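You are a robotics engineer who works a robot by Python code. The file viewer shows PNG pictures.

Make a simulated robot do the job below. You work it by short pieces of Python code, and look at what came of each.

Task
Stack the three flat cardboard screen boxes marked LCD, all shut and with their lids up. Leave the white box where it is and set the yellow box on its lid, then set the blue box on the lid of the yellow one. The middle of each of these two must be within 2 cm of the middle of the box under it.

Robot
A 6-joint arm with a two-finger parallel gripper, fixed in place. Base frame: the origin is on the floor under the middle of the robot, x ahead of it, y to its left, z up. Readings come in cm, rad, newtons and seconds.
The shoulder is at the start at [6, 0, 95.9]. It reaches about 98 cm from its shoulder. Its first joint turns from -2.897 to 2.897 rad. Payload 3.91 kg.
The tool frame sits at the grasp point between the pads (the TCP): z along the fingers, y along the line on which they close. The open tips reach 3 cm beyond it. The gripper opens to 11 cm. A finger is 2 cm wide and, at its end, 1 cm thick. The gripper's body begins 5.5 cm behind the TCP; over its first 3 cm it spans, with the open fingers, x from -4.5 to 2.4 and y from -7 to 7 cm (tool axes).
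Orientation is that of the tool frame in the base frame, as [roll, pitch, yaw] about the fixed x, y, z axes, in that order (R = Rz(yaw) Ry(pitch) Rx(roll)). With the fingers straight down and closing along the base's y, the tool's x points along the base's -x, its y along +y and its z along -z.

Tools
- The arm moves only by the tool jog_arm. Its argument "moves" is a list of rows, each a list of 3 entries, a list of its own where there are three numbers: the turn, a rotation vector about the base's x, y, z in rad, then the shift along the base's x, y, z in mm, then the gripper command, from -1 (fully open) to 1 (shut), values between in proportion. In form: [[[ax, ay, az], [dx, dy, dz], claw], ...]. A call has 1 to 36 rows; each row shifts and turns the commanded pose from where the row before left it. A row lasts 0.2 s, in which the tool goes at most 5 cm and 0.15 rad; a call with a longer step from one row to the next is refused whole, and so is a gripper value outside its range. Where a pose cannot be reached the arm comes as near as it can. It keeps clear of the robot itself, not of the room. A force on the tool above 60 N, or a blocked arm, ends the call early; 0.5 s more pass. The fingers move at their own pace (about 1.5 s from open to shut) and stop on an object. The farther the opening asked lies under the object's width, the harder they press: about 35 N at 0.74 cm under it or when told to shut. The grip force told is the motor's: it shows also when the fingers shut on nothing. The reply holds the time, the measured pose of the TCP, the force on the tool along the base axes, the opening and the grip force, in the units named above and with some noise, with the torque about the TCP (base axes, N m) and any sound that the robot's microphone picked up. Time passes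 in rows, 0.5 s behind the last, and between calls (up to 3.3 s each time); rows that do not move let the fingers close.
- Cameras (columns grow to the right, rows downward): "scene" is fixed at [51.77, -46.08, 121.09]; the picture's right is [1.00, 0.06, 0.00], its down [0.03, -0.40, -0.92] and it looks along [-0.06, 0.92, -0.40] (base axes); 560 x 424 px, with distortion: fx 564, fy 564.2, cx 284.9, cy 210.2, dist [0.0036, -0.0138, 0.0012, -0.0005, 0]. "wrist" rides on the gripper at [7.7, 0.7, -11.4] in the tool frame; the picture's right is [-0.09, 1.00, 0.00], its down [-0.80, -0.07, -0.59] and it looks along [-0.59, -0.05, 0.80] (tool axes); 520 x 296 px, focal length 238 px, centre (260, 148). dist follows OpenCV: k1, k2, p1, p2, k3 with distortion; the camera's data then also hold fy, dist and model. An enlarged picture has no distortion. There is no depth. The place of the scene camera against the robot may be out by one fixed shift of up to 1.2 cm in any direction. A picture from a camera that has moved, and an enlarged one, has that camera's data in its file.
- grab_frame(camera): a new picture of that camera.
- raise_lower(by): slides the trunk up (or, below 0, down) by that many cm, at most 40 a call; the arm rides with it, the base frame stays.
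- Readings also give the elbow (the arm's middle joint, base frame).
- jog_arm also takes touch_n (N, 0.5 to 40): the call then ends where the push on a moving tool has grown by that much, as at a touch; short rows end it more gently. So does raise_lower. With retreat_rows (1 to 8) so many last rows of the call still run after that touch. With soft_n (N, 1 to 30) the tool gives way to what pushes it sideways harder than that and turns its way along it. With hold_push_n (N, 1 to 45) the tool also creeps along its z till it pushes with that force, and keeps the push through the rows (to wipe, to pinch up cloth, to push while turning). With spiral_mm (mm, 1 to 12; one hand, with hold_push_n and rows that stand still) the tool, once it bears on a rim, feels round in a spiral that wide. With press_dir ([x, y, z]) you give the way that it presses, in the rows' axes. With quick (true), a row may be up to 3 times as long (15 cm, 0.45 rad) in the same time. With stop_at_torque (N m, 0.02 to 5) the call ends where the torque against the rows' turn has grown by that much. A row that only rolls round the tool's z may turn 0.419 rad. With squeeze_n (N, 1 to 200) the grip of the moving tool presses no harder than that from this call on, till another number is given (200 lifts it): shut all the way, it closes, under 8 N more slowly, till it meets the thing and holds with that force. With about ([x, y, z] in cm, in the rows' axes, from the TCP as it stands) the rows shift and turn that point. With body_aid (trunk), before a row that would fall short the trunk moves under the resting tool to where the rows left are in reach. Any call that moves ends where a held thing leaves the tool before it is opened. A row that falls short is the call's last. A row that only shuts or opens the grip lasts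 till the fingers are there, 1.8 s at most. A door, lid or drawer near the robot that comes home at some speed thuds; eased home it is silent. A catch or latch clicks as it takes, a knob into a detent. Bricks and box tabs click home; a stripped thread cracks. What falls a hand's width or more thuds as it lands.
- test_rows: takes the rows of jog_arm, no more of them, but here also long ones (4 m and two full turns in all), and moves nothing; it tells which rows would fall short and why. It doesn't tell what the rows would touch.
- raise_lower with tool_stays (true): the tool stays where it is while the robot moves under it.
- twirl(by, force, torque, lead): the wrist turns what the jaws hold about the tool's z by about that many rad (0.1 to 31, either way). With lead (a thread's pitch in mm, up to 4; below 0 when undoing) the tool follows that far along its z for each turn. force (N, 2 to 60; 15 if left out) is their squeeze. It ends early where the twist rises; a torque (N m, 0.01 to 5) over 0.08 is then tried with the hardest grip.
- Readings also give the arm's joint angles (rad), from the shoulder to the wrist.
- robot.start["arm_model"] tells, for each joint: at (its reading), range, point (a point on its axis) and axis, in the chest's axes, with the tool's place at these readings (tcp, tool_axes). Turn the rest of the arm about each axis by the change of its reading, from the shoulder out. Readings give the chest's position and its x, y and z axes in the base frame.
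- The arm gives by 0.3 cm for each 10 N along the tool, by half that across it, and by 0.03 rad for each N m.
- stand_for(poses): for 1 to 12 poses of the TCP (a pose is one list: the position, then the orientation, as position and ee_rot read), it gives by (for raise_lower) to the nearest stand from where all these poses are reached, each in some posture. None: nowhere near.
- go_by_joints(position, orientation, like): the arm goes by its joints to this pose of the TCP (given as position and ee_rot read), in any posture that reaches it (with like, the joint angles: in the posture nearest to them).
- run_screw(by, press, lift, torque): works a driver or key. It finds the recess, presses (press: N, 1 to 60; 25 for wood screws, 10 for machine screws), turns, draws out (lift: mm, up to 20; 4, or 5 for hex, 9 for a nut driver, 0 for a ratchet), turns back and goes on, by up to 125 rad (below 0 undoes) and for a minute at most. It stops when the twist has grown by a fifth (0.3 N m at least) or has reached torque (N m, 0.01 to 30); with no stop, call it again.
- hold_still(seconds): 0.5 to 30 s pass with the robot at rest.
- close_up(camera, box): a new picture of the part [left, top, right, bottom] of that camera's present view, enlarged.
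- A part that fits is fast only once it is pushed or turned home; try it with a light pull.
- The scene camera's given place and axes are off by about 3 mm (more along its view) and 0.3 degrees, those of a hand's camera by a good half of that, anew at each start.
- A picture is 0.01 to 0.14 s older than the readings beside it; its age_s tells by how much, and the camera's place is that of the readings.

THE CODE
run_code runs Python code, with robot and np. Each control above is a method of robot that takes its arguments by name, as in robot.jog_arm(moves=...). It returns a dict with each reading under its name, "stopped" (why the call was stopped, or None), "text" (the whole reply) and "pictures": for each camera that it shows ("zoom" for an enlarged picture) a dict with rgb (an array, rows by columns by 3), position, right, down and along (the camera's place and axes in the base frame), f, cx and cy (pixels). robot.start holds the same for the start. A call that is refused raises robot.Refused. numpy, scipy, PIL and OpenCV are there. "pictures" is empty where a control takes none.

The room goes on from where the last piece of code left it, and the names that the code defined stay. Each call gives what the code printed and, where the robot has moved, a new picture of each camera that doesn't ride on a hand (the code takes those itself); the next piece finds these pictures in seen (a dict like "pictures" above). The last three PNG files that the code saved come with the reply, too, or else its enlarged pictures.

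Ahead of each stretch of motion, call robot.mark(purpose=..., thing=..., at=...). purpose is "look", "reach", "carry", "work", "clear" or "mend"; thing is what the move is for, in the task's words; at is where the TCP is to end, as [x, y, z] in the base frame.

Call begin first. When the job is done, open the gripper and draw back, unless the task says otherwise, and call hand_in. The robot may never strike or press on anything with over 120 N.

Request:
begin()

```text
The code runs in /workdir/runs/start0.
time: 0.0
position: [10.09, 42.6, 103.21]
ee_rot: [3.141, -0.001, 3.14]
contact_force: [-0.3, 0.1, 0.1]
ft_torque: [-0.02, 0.0, 0.01]
finger_gap: 11.01
grip_force: 0.1
joint angles: [-1.473, 0.094, 0.0, 1.901, 0.0, 1.147, 1.473]
elbow: [6.89, 7.56, 135.41]
trunk travel left (down, up): [-38.4, 22.6]
chest position: [0.04, -0.01, 95.89]
chest axes: [[1.0, 0.0004, 0.0], [-0.0004, 1.0, -0.0001], [0.0, 0.0001, 1.0]]
at 0 s; pictures: scene
```

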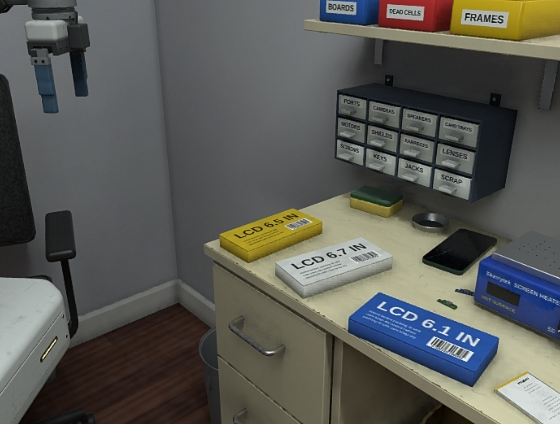

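```python
print({k:v for k,v in robot.start.items() if k!='pictures'})
for k,p in robot.start['pictures'].items(): print(k,{a:b for a,b in p.items() if a!='rgb'})
from PIL import Image
w=robot.grab_frame(camera='wrist')
pw=w['pictures']['wrist']; print({a:b for a,b in pw.items() if a!='rgb'})
Image.fromarray(pw['rgb']).resize((1040,592)).save('w.png')
z=robot.close_up(camera='scene',box=[200,170,520,410])
pz=z['pictures']['zoom']; print({a:b for a,b in pz.items() if a!='rgb'},pz['rgb'].shape)
Image.fromarray(pz['rgb']).save('z.png')
```

```text
{'stopped': None, 'text': 'time: 0.0\nposition: [10.09, 42.6, 103.21]\nee_rot: [3.141, -0.001, 3.14]\ncontact_force: [-0.3, 0.1, 0.1]\nft_torque: [-0.02, 0.0, 0.01]\nfinger_gap: 11.01\ngrip_force: 0.1\njoint angles: [-1.473, 0.094, 0.0, 1.901, 0.0, 1.147, 1.473]\nelbow: [6.89, 7.56, 135.41]\ntrunk travel left (down, up): [-38.4, 22.6]\nchest position: [0.04, -0.01, 95.89]\nchest axes: [[1.0, 0.0004, 0.0], [-0.0004, 1.0, -0.0001], [0.0, 0.0001, 1.0]]', 'time': 0.0, 'position': [10.09, 42.6, 103.21], 'ee_rot': [3.141, -0.001, 3.14], 'contact_force': [-0.3, 0.1, 0.1], 'ft_torque': [-0.02, 0.0, 0.01], 'finger_gap': 11.01, 'grip_force': 0.1, 'joint angles': [-1.473, 0.094, 0.0, 1.901, 0.0, 1.147, 1.473], 'elbow': [6.89, 7.56, 135.41], 'trunk travel left (down, up)': [-38.4, 22.6], 'chest position': [0.04, -0.01, 95.89], 'chest axes': [[1.0, 0.0004, 0.0], [-0.0004, 1.0, -0.0001], [0.0, 0.0001, 1.0]], 'arm_model': {'at': [-1.47288, 0.09477, 0.0, 1.89979, 0.0, 1.1472, 1.47236], 'range': [[-2.86234, 2.86234], [-1.46608, 2.05949], [0.0, 0.0], [0.03491, 2.56563], [-2.86234, 2.86234], [-2.00713, 2.00713], [-3.00197, 3.00197]], 'point': [[6.0, -0.01, -15.98], [6.0, -0.01, 0.02], [6.12, 1.12, 11.96], [6.74, 7.5, 39.48], [7.95, 19.79, 38.06], [10.19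, 42.62, 27.71], [10.19, 42.62, 20.71]], 'axis': [[0.0, 0.0001, -1.0], [-0.9952, 0.0978, 0.0], [0.0, 0.0, 0.0], [-0.9952, 0.0978, 0.0], [0.0891, 0.9072, -0.4111], [-0.9952, 0.0978, 0.0], [0.0, 0.0, -1.0]], 'slides': [False, False, False, False, False, False, False], 'tcp': [10.19, 42.62, 7.21], 'tool_axes': [[-1.0, -0.0004, 0.0], [-0.0004, 1.0, 0.0], [0.0, 0.0, -1.0]]}}
scene {'position': array([ 51.77, -46.08, 121.09]), 'right': array([0.998 , 0.0636, 0.    ]), 'down': array([ 0.0254, -0.3983, -0.9169]), 'along': array([-0.0583,  0.915 , -0.3991]), 'f': 564.0, 'cx': 284.9, 'cy': 210.2, 'fy': 564.2, 'dist': array([ 0.0036, -0.0138,  0.0012, -0.0005,  0.    ]), 'model': 'radial', 'age_s': 0.025}
wrist {'position': array([  2.43,  43.15, 114.53]), 'right': array([ 8.610e-02,  9.963e-01, -4.000e-04]), 'down': array([ 0.8014, -0.069 ,  0.5941]), 'along': array([ 0.5919, -0.0515, -0.8045]), 'f': 238.5, 'cx': 260.0, 'cy': 148.0, 'age_s': 0.048}
{'position': array([  2.43,  43.15, 114.53]), 'right': array([ 8.610e-02,  9.963e-01, -4.000e-04]), 'down': array([ 0.8014, -0.069 ,  0.5941]), 'along': array([ 0.5919, -0.0515, -0.8045]), 'f': 238.5, 'cx': 260.0, 'cy': 148.0, 'age_s': 0.048}
{'position': array([ 51.77, -46.08, 121.09]), 'right': array([0.998 , 0.0636, 0.    ]), 'down': array([ 0.0254, -0.3983, -0.9169]), 'along': array([-0.0583,  0.915 , -0.3991]), 'f': 986.4, 'cx': 148.4, 'cy': 70.8, 'age_s': 0.025} (420, 560, 3)
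at 0 s; pictures: w.png, z.png
```

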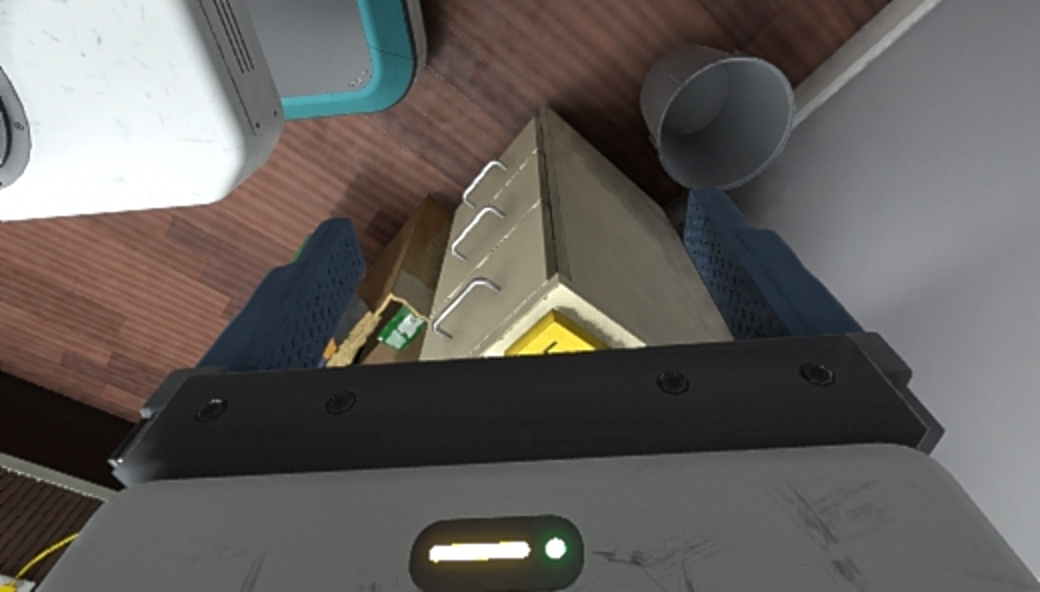

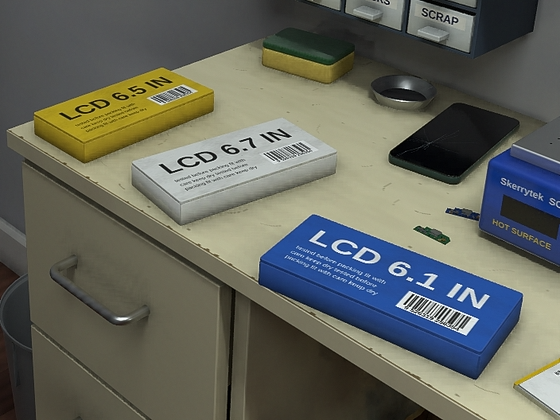

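```python
Z={}
def zoom(cam,box,name,sc=2):
    z=robot.close_up(camera=cam,box=box)['pictures']['zoom']
    Z[name]=z
    im=Image.fromarray(z['rgb']); im=im.resize((im.width*sc,im.height*sc),Image.BICUBIC); im.save(name+'.png')
    print(name,z['rgb'].shape,z['f'],z['cx'],z['cy'])
    return z
zoom('scene',[198,185,330,285],'y')
zoom('scene',[268,217,400,317],'wh')
zoom('scene',[340,277,505,402],'b')
```

```text
y (420, 560, 3) 2369.7 367.6 105.8
wh (420, 560, 3) 2369.7 73.5 -28.4
b (420, 560, 3) 1897.6 -183.1 -224.3
at 0 s; pictures: y.png, wh.png, b.png
```

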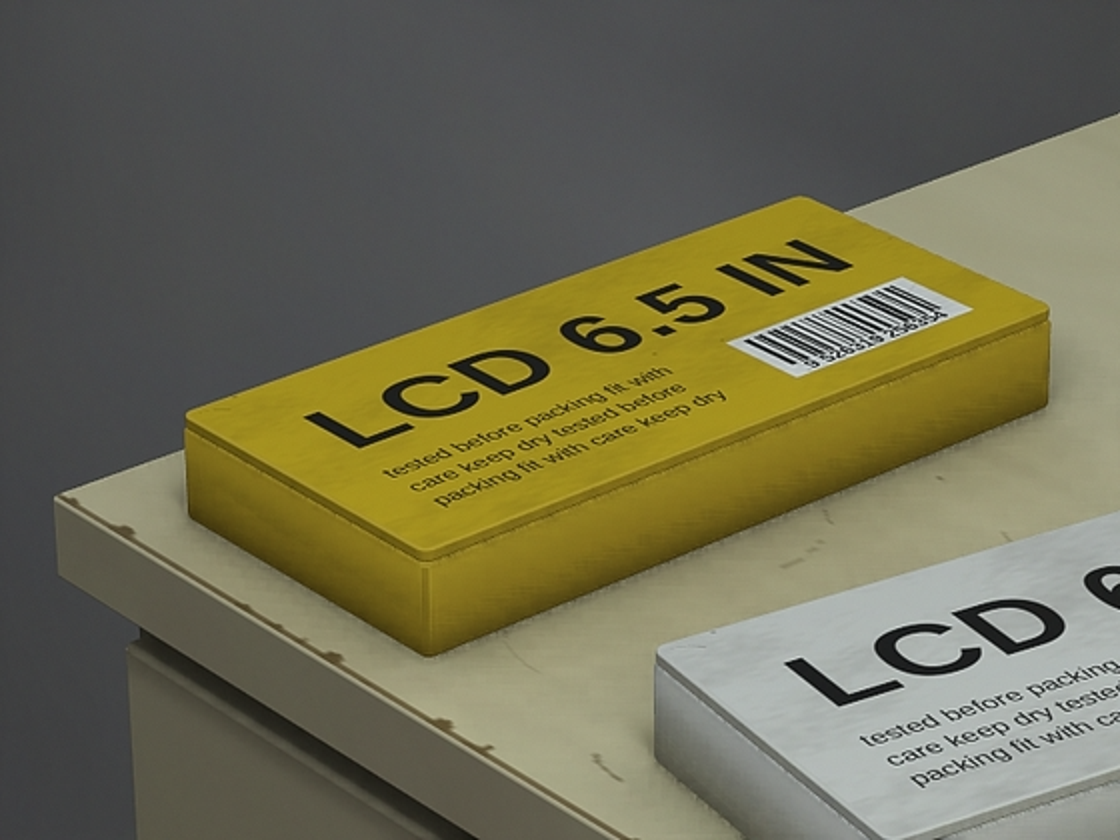

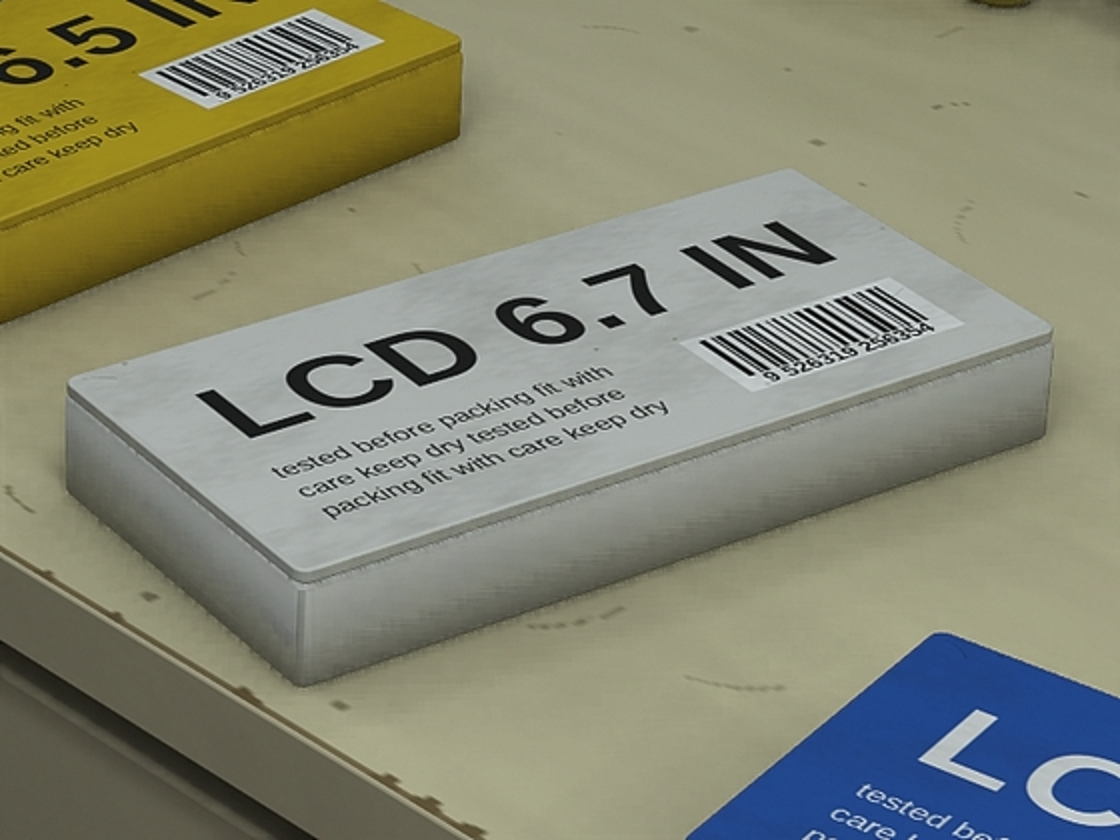

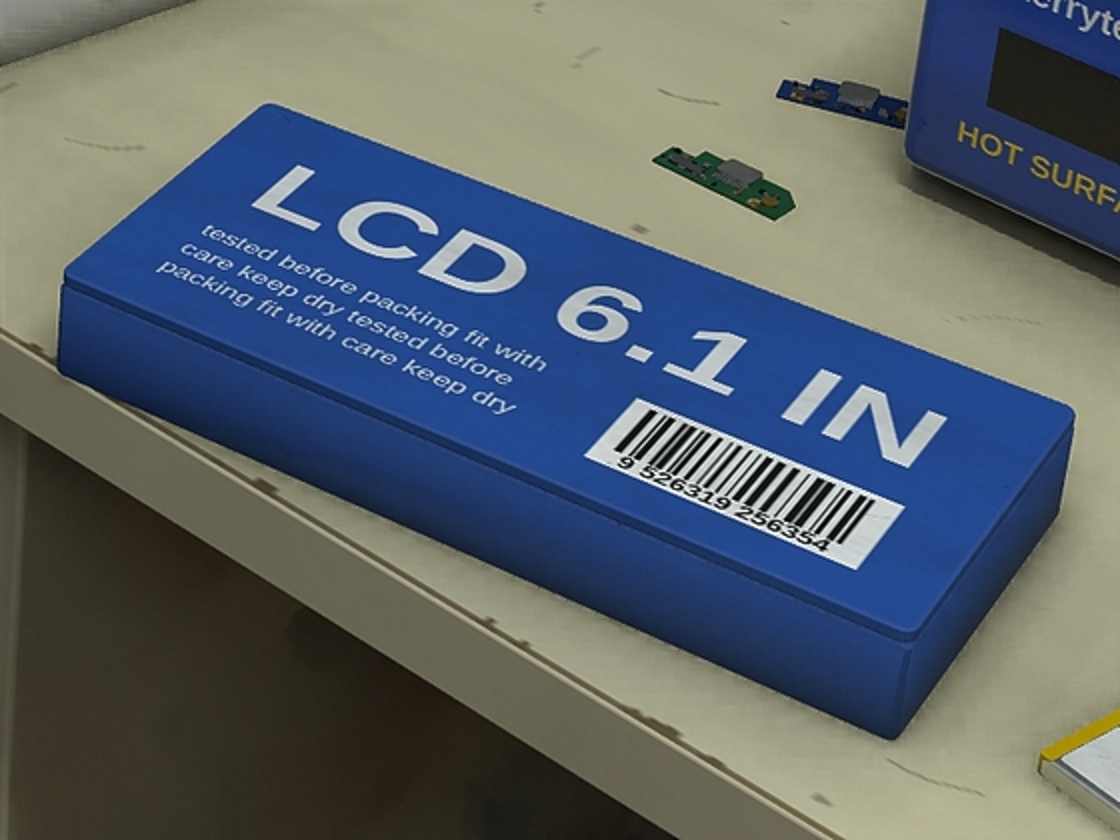

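```python
zoom('wrist',[230,128,334,187],'wz')
zoom('scene',[0,20,132,120],'g')
```

```text
wz (296, 520, 3) 1192.6 150.0 100.5
g (420, 560, 3) 2360.0 1196.1 797.4
at 0 s; pictures: wz.png, g.png
```

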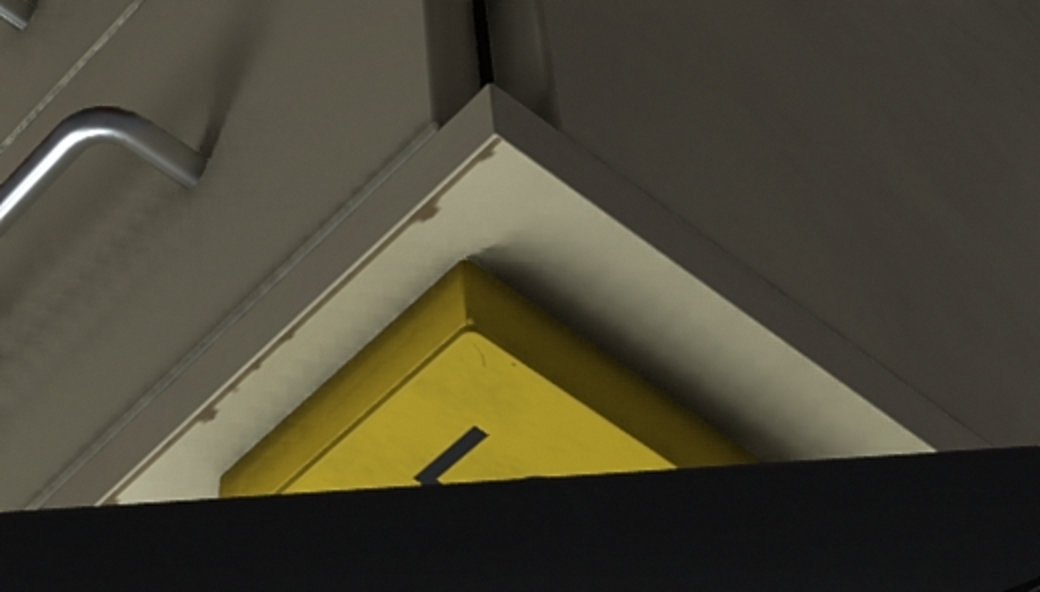

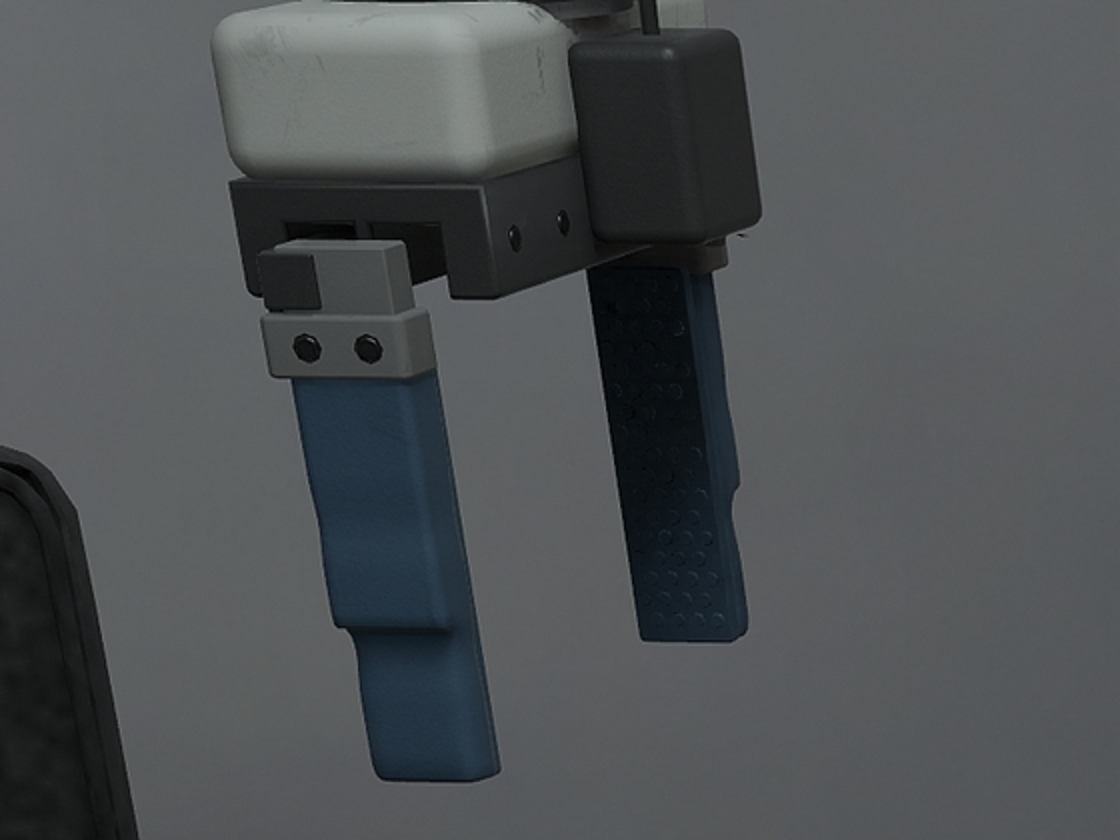

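```python
from scipy.optimize import least_squares
from scipy.spatial.transform import Rotation as Rot
def ray(p,u,v,sc=2):
    u=u/sc; v=v/sc
    d=np.array(p['along'])+np.array(p['right'])*(u-p['cx'])/p['f']+np.array(p['down'])*(v-p['cy'])/p['f']
    return np.array(p['position'],float),d/np.linalg.norm(d)
def proj(p,X,sc=2,off=0):
    d=np.array(X,float)-(np.array(p['position'])+off)
    z=d@p['along']
    return np.stack([(d@p['right'])/z*p['f']+p['cx'],(d@p['down'])/z*p['f']+p['cy']],-1)*sc
def onz(p,u,v,z,sc=2,off=0):
    o,d=ray(p,u,v,sc); o=o+off; return o+d*(z-o[2])/d[2]
def tri(r1,r2):
    A=np.stack([r1[1],-r2[1]],1); t=np.linalg.lstsq(A,r2[0]-r1[0],rcond=None)[0]
    return r1[0]+t[0]*r1[1],r2[0]+t[1]*r2[1]
np.set_printoptions(precision=2,suppress=True)
print('desk corner',tri(ray(Z['y'],54,495),ray(Z['wz'],497,135)))
print('desk corner low',tri(ray(Z['y'],58,573),ray(Z['wz'],490,84)))
print('yel top',tri(ray(Z['y'],184,412),ray(Z['wz'],469,330)))
print('yel bot',tri(ray(Z['y'],188,516),ray(Z['wz'],465,259)))
print('yel bot2',tri(ray(Z['y'],429,658),ray(Z['wz'],219,476)))
print('L',tri(ray(Z['y'],304,413),ray(Z['wz'],477,426)))
T=np.array([10.09,42.6,103.21])
for dx in(-1,1):
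  for dy in (-6.5,-5.5,5.5,6.5):
    print(dx,dy,proj(Z['g'],T+[dx,dy,-3]))
```

```text
desk corner (array([31.11, 44.92, 74.26]), array([30.86, 44.76, 74.07]))
desk corner low (array([31.1 , 44.89, 72.36]), array([30.85, 44.74, 72.19]))
yel top (array([34.23, 44.07, 76.78]), array([33.96, 43.91, 76.55]))
yel bot (array([34.2 , 44.08, 74.28]), array([34.  , 43.96, 74.12]))
yel bot2 (array([40.16, 38.17, 74.26]), array([39.91, 38.02, 74.05]))
L (array([36.81, 44.1 , 76.82]), array([36.58, 43.96, 76.6 ]))
-1 -6.5 [341.69 789.73]
-1 -5.5 [366.73 776.57]
-1 5.5 [610.95 648.28]
-1 6.5 [630.66 637.92]
1 -6.5 [448.58 791.42]
1 -5.5 [472.53 778.24]
1 5.5 [706.05 649.61]
1 6.5 [724.9  639.23]
at 0 s; pictures: none, as the robot has not moved
```

```python
def corners(b,z0):
    x,y,a,L,W,H=b
    u=np.array([np.cos(a),np.sin(a),0]);v=np.array([-np.sin(a),np.cos(a),0]);c=np.array([x,y,z0])
    return {(i,j,k):c+i*u*L/2+j*v*W/2+np.array([0,0,k*H]) for i in(-1,1) for j in(-1,1) for k in (0,1)}
# i along the text, j up of text
obs={'y':[('y',(-1,1,1),181,411),('y',(1,1,1),802,192),('y',(1,-1,1),1054,305),('y',(-1,-1,1),425,553),('y',(-1,1,0),186,517),('y',(-1,-1,0),428,660),('y',(1,-1,0),1050,404),
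          ('wz',(-1,1,1),470,328),('wz',(-1,1,0),465,257),('wz',(-1,-1,0),217,477)],
 'w':[('wh',(-1,1,1),63,379),('wh',(1,1,1),790,166),('wh',(1,-1,1),1058,329),('wh',(-1,-1,1),301,573),('wh',(-1,1,0),64,490),('wh',(-1,-1,0),301,690),('wh',(1,-1,0),1049,435)],
 'b':[('b',(-1,1,1),268,100),('b',(1,1,1),1079,407),('b',(1,-1,1),911,636),('b',(-1,-1,1),61,273),('b',(-1,-1,0),56,373),('b',(1,-1,0),896,744),('b',(1,1,0),1061,510)]}
fing=[((-1,-6.5),375,782),((1,-6.5),479,783),((1,-5.5),501,772),((-1,5.5),640,641),((1,5.5),734,642),((1,6.5),750,634)]
def res(p):
    off=p[:3];z0=p[3];r=[]
    for n,k in enumerate('ywb'):
        C=corners(p[4+6*n:10+6*n],z0)
        for im,key,u,v in obs[k]:
            r+=list((proj(Z[im],C[key],off=off if im!='wz' else 0)-[u,v])/(2 if im!='wz' else 6))
    for (dx,dy),u,v in fing: r+=list((proj(Z['g'],T+[dx,dy,-3],off=off)-[u,v])/20)
    r+=list(off/0.7)
    return np.array(r)
p0=np.r_[0,0,0,74, 43,47,.8,18,8,2.5, 53,36,.7,18,8,2.5, 68,20,-.6,18,8,2.5]
s=least_squares(res,p0);P=s.x
print(P[:4]);print(P[4:].reshape(3,6));print(np.degrees(P[6::6]));print(s.fun)
print(np.sqrt(np.diag(np.linalg.inv(s.jac.T@s.jac))))
S0=robot.start['pictures']['scene']
off=P[:3];z0=P[3]
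for n,(u,v) in dict(sponge1=(350,207),sponge2=(388,218),dish=(430,230),phone=(422,262),phone2=(461,275),heater=(474,305),heater2=(559,350),book=(495,393)).items(): print(n,onz(S0,u,v,z0,1,off))
zoom('scene',[280,0,560,212],'sh')
```

```text
[-0.35 -0.25  0.01 74.21]
[[43.1  47.3   0.79 17.92  8.45  2.49]
 [54.4  35.98  0.61 17.89  8.46  2.45]
 [65.71 17.61 -0.61 17.86  8.48  2.44]]
[ 45.16  35.11 -34.92]
[-0.18  0.94 -0.45  0.59  0.11 -0.15 -0.04 -1.27  0.02 -0.08  0.06 -0.38
  0.64  0.37  0.04 -0.01 -0.24 -0.56 -0.15 -0.03 -0.    0.22 -0.05  0.25
  0.14 -0.64  0.45  0.18 -0.06 -0.28 -0.43 -0.21 -0.06  0.49  0.61  0.58
  0.51  0.27  0.74 -0.92 -0.43  0.44 -0.58  0.05 -0.88 -0.46  0.04  0.26
 -0.42  0.25 -0.29  0.29 -0.21  0.18 -0.38  0.26 -0.33  0.28 -0.2   0.16
 -0.5  -0.35  0.01]
[0.29 0.62 0.18 0.23 0.24 0.09 0.   0.14 0.07 0.04 0.31 0.11 0.   0.13
 0.07 0.04 0.38 0.19 0.   0.13 0.08 0.04]
sponge1 [58.18 63.72 74.21]
sponge2 [65.6  58.55 74.21]
dish [73.09 53.4  74.21]
phone [69.53 40.38 74.21]
phone2 [75.24 36.31 74.21]
heater [75.2  27.35 74.21]
heater2 [83.83 17.08 74.21]
book [73.08  8.19 74.21]
sh (420, 560, 3) 1114.2 12.3 416.4
at 0 s; pictures: sh.png
```

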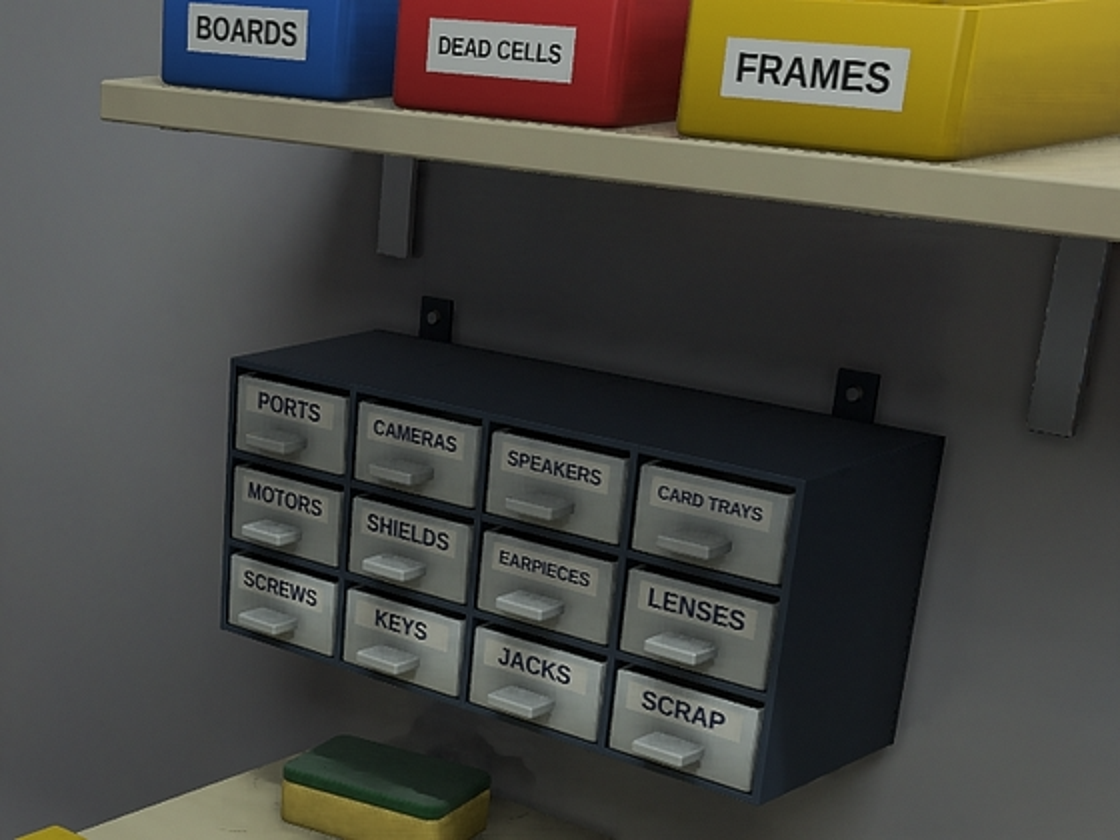

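```python
c0=onz(Z['y'],54,495,z0,2,off); c1=onz(Z['b'],835,835,z0,2,off); c2=onz(Z['y'],1118,114,z0,2,off)
e=(c1-c0)/np.linalg.norm(c1-c0); n=np.array([-e[1],e[0],0]); print(c0,e,n,(c2-c0)/np.linalg.norm(c2-c0))
bk=onz(pz,480,98,z0,1,off); D=(bk-c0)@n; print('depth',D)
def onplane(p,u,v,d,sc=2):
    o,r=ray(p,u,v,sc);o=o+off;t=(d-(o-c0)@n)/(r@n);X=o+t*r;return X,(X-c0)@e
print('cab back top',onplane(Z['sh'],945,437,D),'bot',onplane(Z['sh'],893,742,D))
for d in (D-8,D-10,D-12,D-14): print('cab front',d,onplane(Z['sh'],805,481,d))
print('bracket',onplane(Z['sh'],395,257,D),onplane(Z['sh'],1050,433,D))
for d in (D-14,D-16,D-18,D-20,D-22): print('shelf',d,onplane(Z['sh'],102,120,d),'bracket tip',onplane(Z['sh'],175,130,d+2))
B=dict(zip('ywb',P[4:].reshape(3,6)))
for k in B: print(k,(np.r_[B[k][:2],z0]-c0)@n,(np.r_[B[k][:2],z0]-c0)@e)
def wrap(a): return (a+np.pi)%(2*np.pi)-np.pi
wps=[(T,0),(np.r_[B['y'][:2],84],B['y'][2]),(np.r_[B['y'][:2],77.7],B['y'][2]),(np.r_[B['y'][:2],83],B['y'][2]),(np.r_[B['w'][:2],83],B['w'][2]),(np.r_[B['w'][:2],80],B['w'][2]),(np.r_[B['w'][:2],86],B['w'][2]),(np.r_[B['b'][:2],84],B['b'][2]),(np.r_[B['b'][:2],77.7],B['b'][2]),(np.r_[B['b'][:2],86],B['b'][2]),(np.r_[B['w'][:2],86],B['w'][2])]
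rows=[[[0,0,float(b[1]-a[1])],[float(x) for x in (b[0]-a[0])*10],-1] for a,b in zip(wps,wps[1:])]
print(robot.test_rows(moves=rows)['text'])
```

```text
[30.74 44.77 74.21] [ 0.71 -0.71  0.  ] [0.71 0.71 0.  ] [0.71 0.71 0.  ]
depth 44.17173555389535
cab back top (array([85.54, 52.5 , 98.03]), np.float64(33.33913453112326)) bot (array([85.5 , 52.53, 83.69]), np.float64(33.28715300541178))
cab front 36.17173555389535 (array([78.56, 48.17, 97.07]), np.float64(31.45377982004871))
cab front 34.17173555389535 (array([77.93, 45.97, 97.62]), np.float64(32.558438504685846))
cab front 32.17173555389535 (array([77.29, 43.77, 98.18]), np.float64(33.66309718932297))
cab front 30.171735553895353 (array([76.66, 41.58, 98.74]), np.float64(34.76775587396011))
bracket (array([ 63.31,  74.68, 102.01]), np.float64(1.9323639286911927)) (array([88.74, 49.3 , 99.01]), np.float64(37.859735915702196))
shelf 30.171735553895353 (array([ 47.88,  70.3 , 109.28]), np.float64(-5.8986771893411944)) bracket tip (array([ 51.54,  69.47, 108.91]), np.float64(-2.7211742243102166))
shelf 28.171735553895353 (array([ 47.96,  67.39, 109.58]), np.float64(-3.7780950045920614)) bracket tip (array([ 51.53,  66.65, 109.21]), np.float64(-0.7297221956516458))
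shelf 26.171735553895353 (array([ 48.05,  64.47, 109.87]), np.float64(-1.6575128198429425)) bracket tip (array([ 51.53,  63.83, 109.51]), np.float64(1.2617298330069233))
shelf 24.171735553895353 (array([ 48.14,  61.56, 110.17]), np.float64(0.4630693649061963)) bracket tip (array([ 51.53,  61.  , 109.8 ]), np.float64(3.2531818616654924))
shelf 22.171735553895353 (array([ 48.23,  58.65, 110.46]), np.float64(2.5836515496553196)) bracket tip (array([ 51.53,  58.18, 110.1 ]), np.float64(5.244633890324058))
y 10.521446940502047 6.965397533004691
w 10.482856655587558 22.962094780172656
b 5.470601540612421 43.939579855656014
every row is in reach
at 0 s; pictures: scene
```

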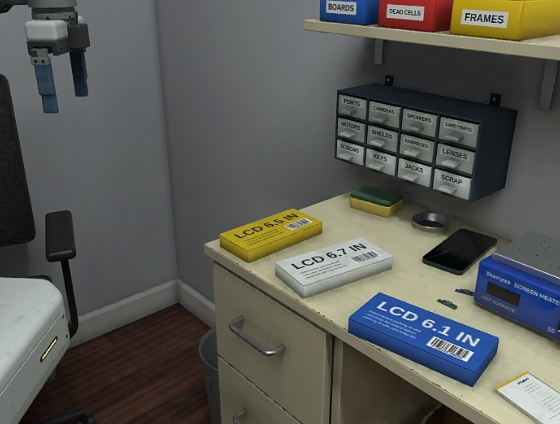

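```python
st=robot.start
def Rof(r): return Rot.from_euler('xyz',r['ee_rot'])
def Rdes(a): return Rot.from_euler('xyz',[np.pi,0,np.pi+a])
def bez(cp,t):
    pts=[np.array(c,float)[None,:]*np.ones((len(t),1)) for c in cp]
    while len(pts)>1: pts=[a*(1-t[:,None])+b*t[:,None] for a,b in zip(pts,pts[1:])]
    return pts[0]
def plan(cps,yaw,claw,vmax=4.0,wmax=0.12,turn=(0,1),nmin=3):
    p0=np.array(st['position'],float)
    t=np.linspace(0,1,600);C=bez([p0]+list(cps),t)
    s=np.r_[0,np.cumsum(np.linalg.norm(np.diff(C,axis=0),axis=1))];L=s[-1]
    rv=np.zeros(3) if yaw is None else (Rdes(yaw)*Rof(st).inv()).as_rotvec()
    for N in range(nmin,37):
        u=np.linspace(0,1,N+1);u=(1-np.cos(np.pi*u))/2
        X=np.stack([np.interp(u*L,s,C[:,i]) for i in range(3)],1)
        q=np.clip((u-turn[0])/(turn[1]-turn[0]),0,1)
        if np.linalg.norm(np.diff(X,axis=0),axis=1).max()<=vmax and np.diff(q).max()*np.linalg.norm(rv)<=wmax: break
    return [[[float(x) for x in rv*dq],[float(x) for x in dx*10],claw] for dq,dx in zip(np.diff(q),np.diff(X,axis=0))],X
def jog(rows,**kw):
    global st
    st=robot.jog_arm(moves=rows,**kw);print(st['text']);return st
def wrist(name):
    p=robot.grab_frame(camera='wrist')['pictures']['wrist'];Z[name]=p
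    Image.fromarray(p['rgb']).resize((1560,888),Image.BICUBIC).save(name+'.png');return p
yx,yy,ya=B['y'][:3]
robot.mark(purpose='reach',thing='yellow box',at=[float(yx),float(yy),77.7])
rows,X=plan([[30,45.5,99],[yx,yy,93],[yx,yy,84]],ya,-1,turn=(0,0.9));print(len(rows))
jog(rows)
p=wrist('w1')
for k in 'yw':
    for key,c in corners(B[k],z0).items(): print(k,key,proj(p,c,3))
```

```text
16
time: 3.6
position: [43.2, 47.35, 83.85]
ee_rot: [-3.141, -0.002, -2.352]
contact_force: [-0.1, 0.2, 0.6]
ft_torque: [0.0, 0.0, -0.01]
finger_gap: 11.01
grip_force: 0.1
joint angles: [-0.904, 0.7, 0.0, 1.531, 0.002, 0.913, 0.117]
elbow: [23.73, 22.71, 124.06]
joints allow a turn about the tool's z of: [2.793, -3.142]
trunk travel left (down, up): [-38.4, 22.6]
chest position: [0.05, 0.0, 95.89]
chest axes: [[1.0, 0.0003, -0.0001], [-0.0003, 1.0, -0.0002], [0.0001, 0.0002, 1.0]]
y (-1, -1, 0) [ 564.28 -122.79]
y (-1, -1, 1) [ 534.58 -128.62]
y (-1, 1, 0) [ 933.17 -166.25]
y (-1, 1, 1) [ 955.31 -178.48]
y (1, -1, 0) [691.28 478.56]
y (1, -1, 1) [684.29 523.45]
y (1, 1, 0) [916.04 462.27]
y (1, 1, 1) [927.28 506.64]
w (-1, -1, 0) [-40.45 -87.4 ]
w (-1, -1, 1) [-148.97  -88.28]
w (-1, 1, 0) [328.61 -50.58]
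w (-1, 1, 1) [270.69 -46.7 ]
w (1, -1, 0) [235.4  491.97]
w (1, -1, 1) [193.25 536.43]
w (1, 1, 0) [460.5  505.79]
w (1, 1, 1) [436.24 550.55]
at 4 s; pictures: scene, w1.png
```

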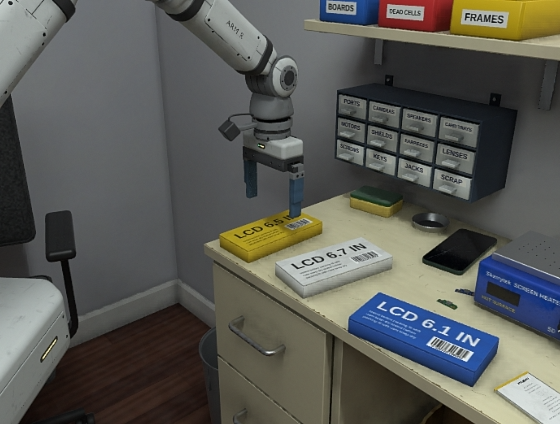

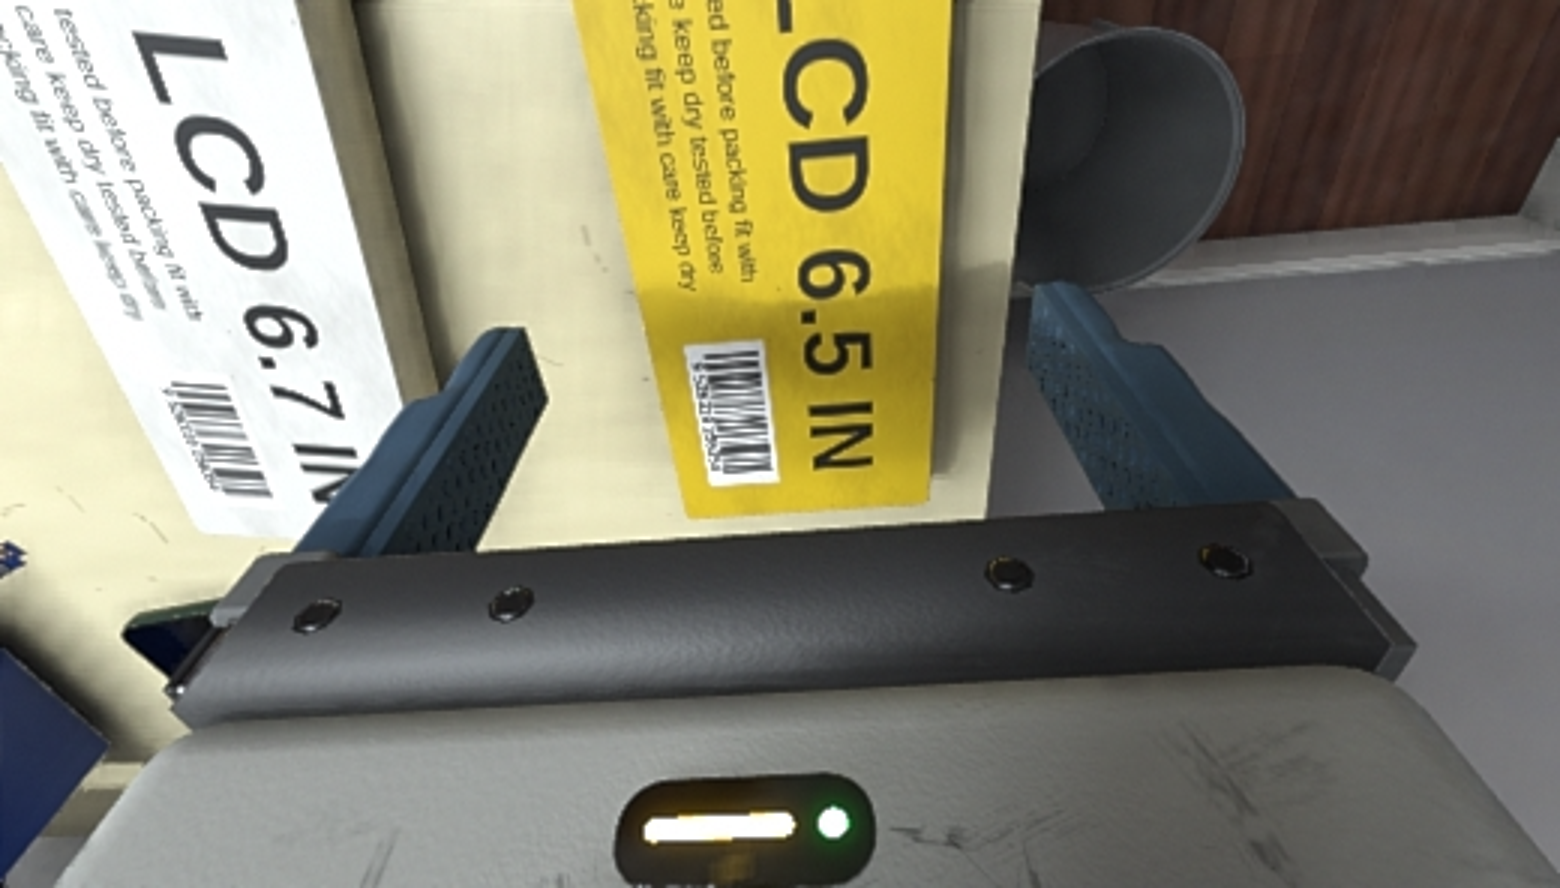

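```python
for uv in [(688,519),(929,503),(571,0),(950,0)]:
    X=onz(p,*uv,z0+2.47,3); d=X[:2]-[yx,yy]; print(X, d@[np.cos(ya),np.sin(ya)], d@[-np.sin(ya),np.cos(ya)])
rows,X=plan([[yx-0.1,yy-0.05,77.7]],ya,-1,vmax=2.0)
rows+= [[[0,0,0],[0,0,0],1]]
jog(rows,squeeze_n=18)
p=wrist('w2')
zoom('scene',[198,170,350,285],'y2')
```

```text
[52.18 50.66 76.68] 8.78414181830708 -4.067792739526302
[46.28 56.58 76.68] 8.816680676827643 4.28493935707241
[41.26 39.67 76.68] -6.712107226990512 -4.07873856960736
[35.87 46.1  76.68] -5.9513522833576955 4.277015419928835
time: 6.7
position: [42.94, 47.21, 77.79]
ee_rot: [-3.138, 0.003, -2.356]
contact_force: [-1.0, -1.5, 1.1]
ft_torque: [0.01, 0.01, -0.02]
finger_gap: 8.44
grip_force: 17.1
joint angles: [-0.909, 0.784, 0.0, 1.566, -0.007, 0.791, 0.127]
elbow: [24.93, 24.27, 121.77]
joints allow a turn about the tool's z of: [2.793, -3.142]
trunk travel left (down, up): [-38.4, 22.6]
chest position: [0.05, -0.01, 95.89]
chest axes: [[1.0, 0.0003, -0.0001], [-0.0003, 1.0, -0.0001], [0.0001, 0.0001, 1.0]]
y2 (420, 560, 3) 2059.8 319.7 146.8
at 7 s; pictures: scene, w2.png, y2.png
```

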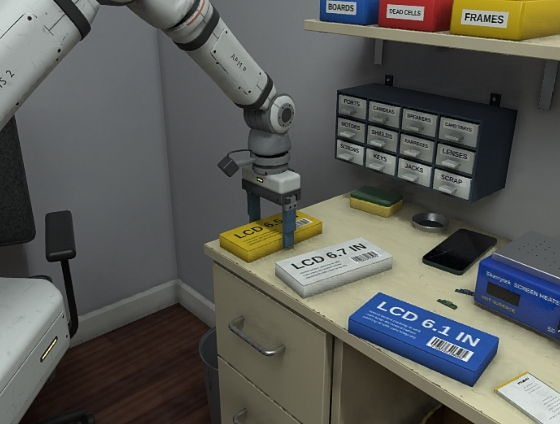

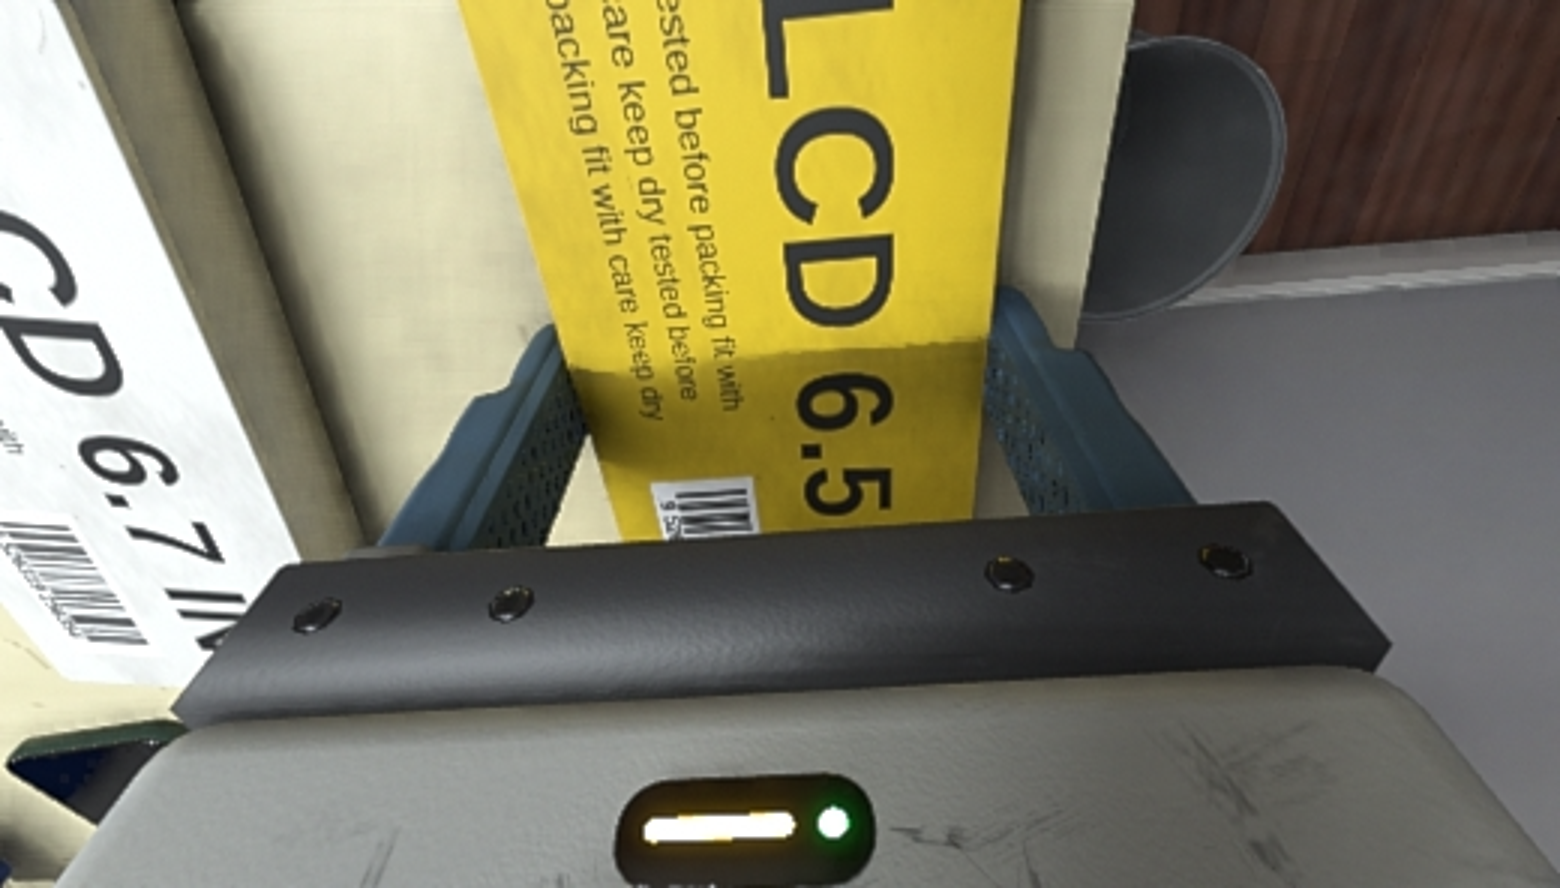

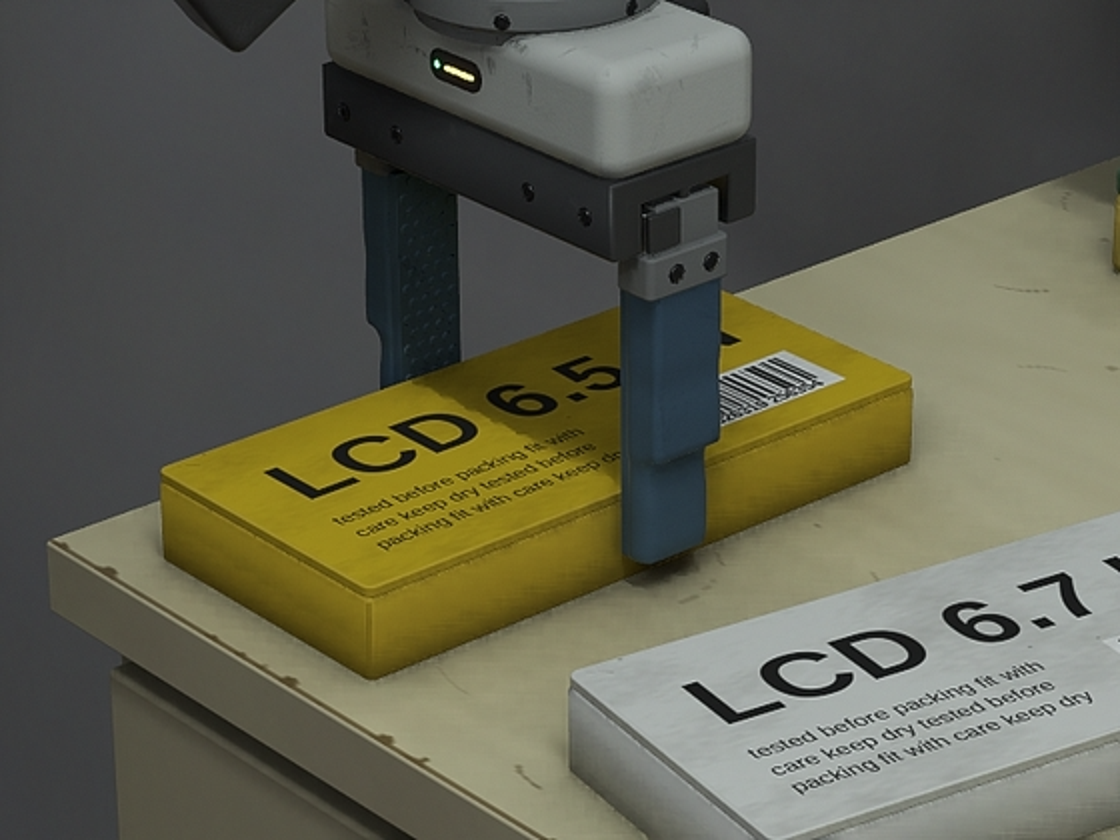

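```python
wx,wy,wa=B['w'][:3]
gy=np.array(st['position']); d=gy[:2]-[yx,yy]
tgt=np.r_[wx+d[0],wy+d[1],gy[2]+2.45]
robot.mark(purpose='carry',thing='yellow box',at=[float(x) for x in tgt])
rows,X=plan([[gy[0],gy[1],86],[tgt[0],tgt[1],86],[tgt[0],tgt[1],tgt[2]+1.0]],wa,1,vmax=2.8,turn=(0.2,0.9));print(X)
jog(rows)
p=wrist('w3')
zoom('scene',[258,195,410,310],'y3')
```

```text
[[42.94 47.21 77.79]
 [42.95 47.2  78.14]
 [43.06 47.09 79.17]
 [43.51 46.64 80.69]
 [44.53 45.61 82.28]
 [46.07 44.07 83.51]
 [47.9  42.24 84.24]
 [49.8  40.34 84.47]
 [51.56 38.57 84.22]
 [53.   37.12 83.54]
 [53.92 36.21 82.53]
 [54.22 35.91 81.59]
 [54.24 35.88 81.24]]
time: 9.5
position: [54.4, 35.87, 81.15]
ee_rot: [3.133, 0.001, -2.524]
contact_force: [-0.8, 0.2, -0.6]
ft_torque: [0.01, 0.03, 0.02]
finger_gap: 8.44
grip_force: 17.2
joint angles: [-0.637, 0.738, 0.0, 1.546, 0.009, 0.855, 0.016]
elbow: [29.53, 17.65, 122.94]
joints allow a turn about the tool's z of: [2.967, -2.967]
trunk travel left (down, up): [-38.4, 22.6]
chest position: [0.06, -0.01, 95.89]
chest axes: [[1.0, 0.0002, -0.0003], [-0.0002, 1.0, -0.0001], [0.0003, 0.0001, 1.0]]
y3 (420, 560, 3) 2061.3 100.4 55.4
at 10 s; pictures: scene, w3.png, y3.png
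```

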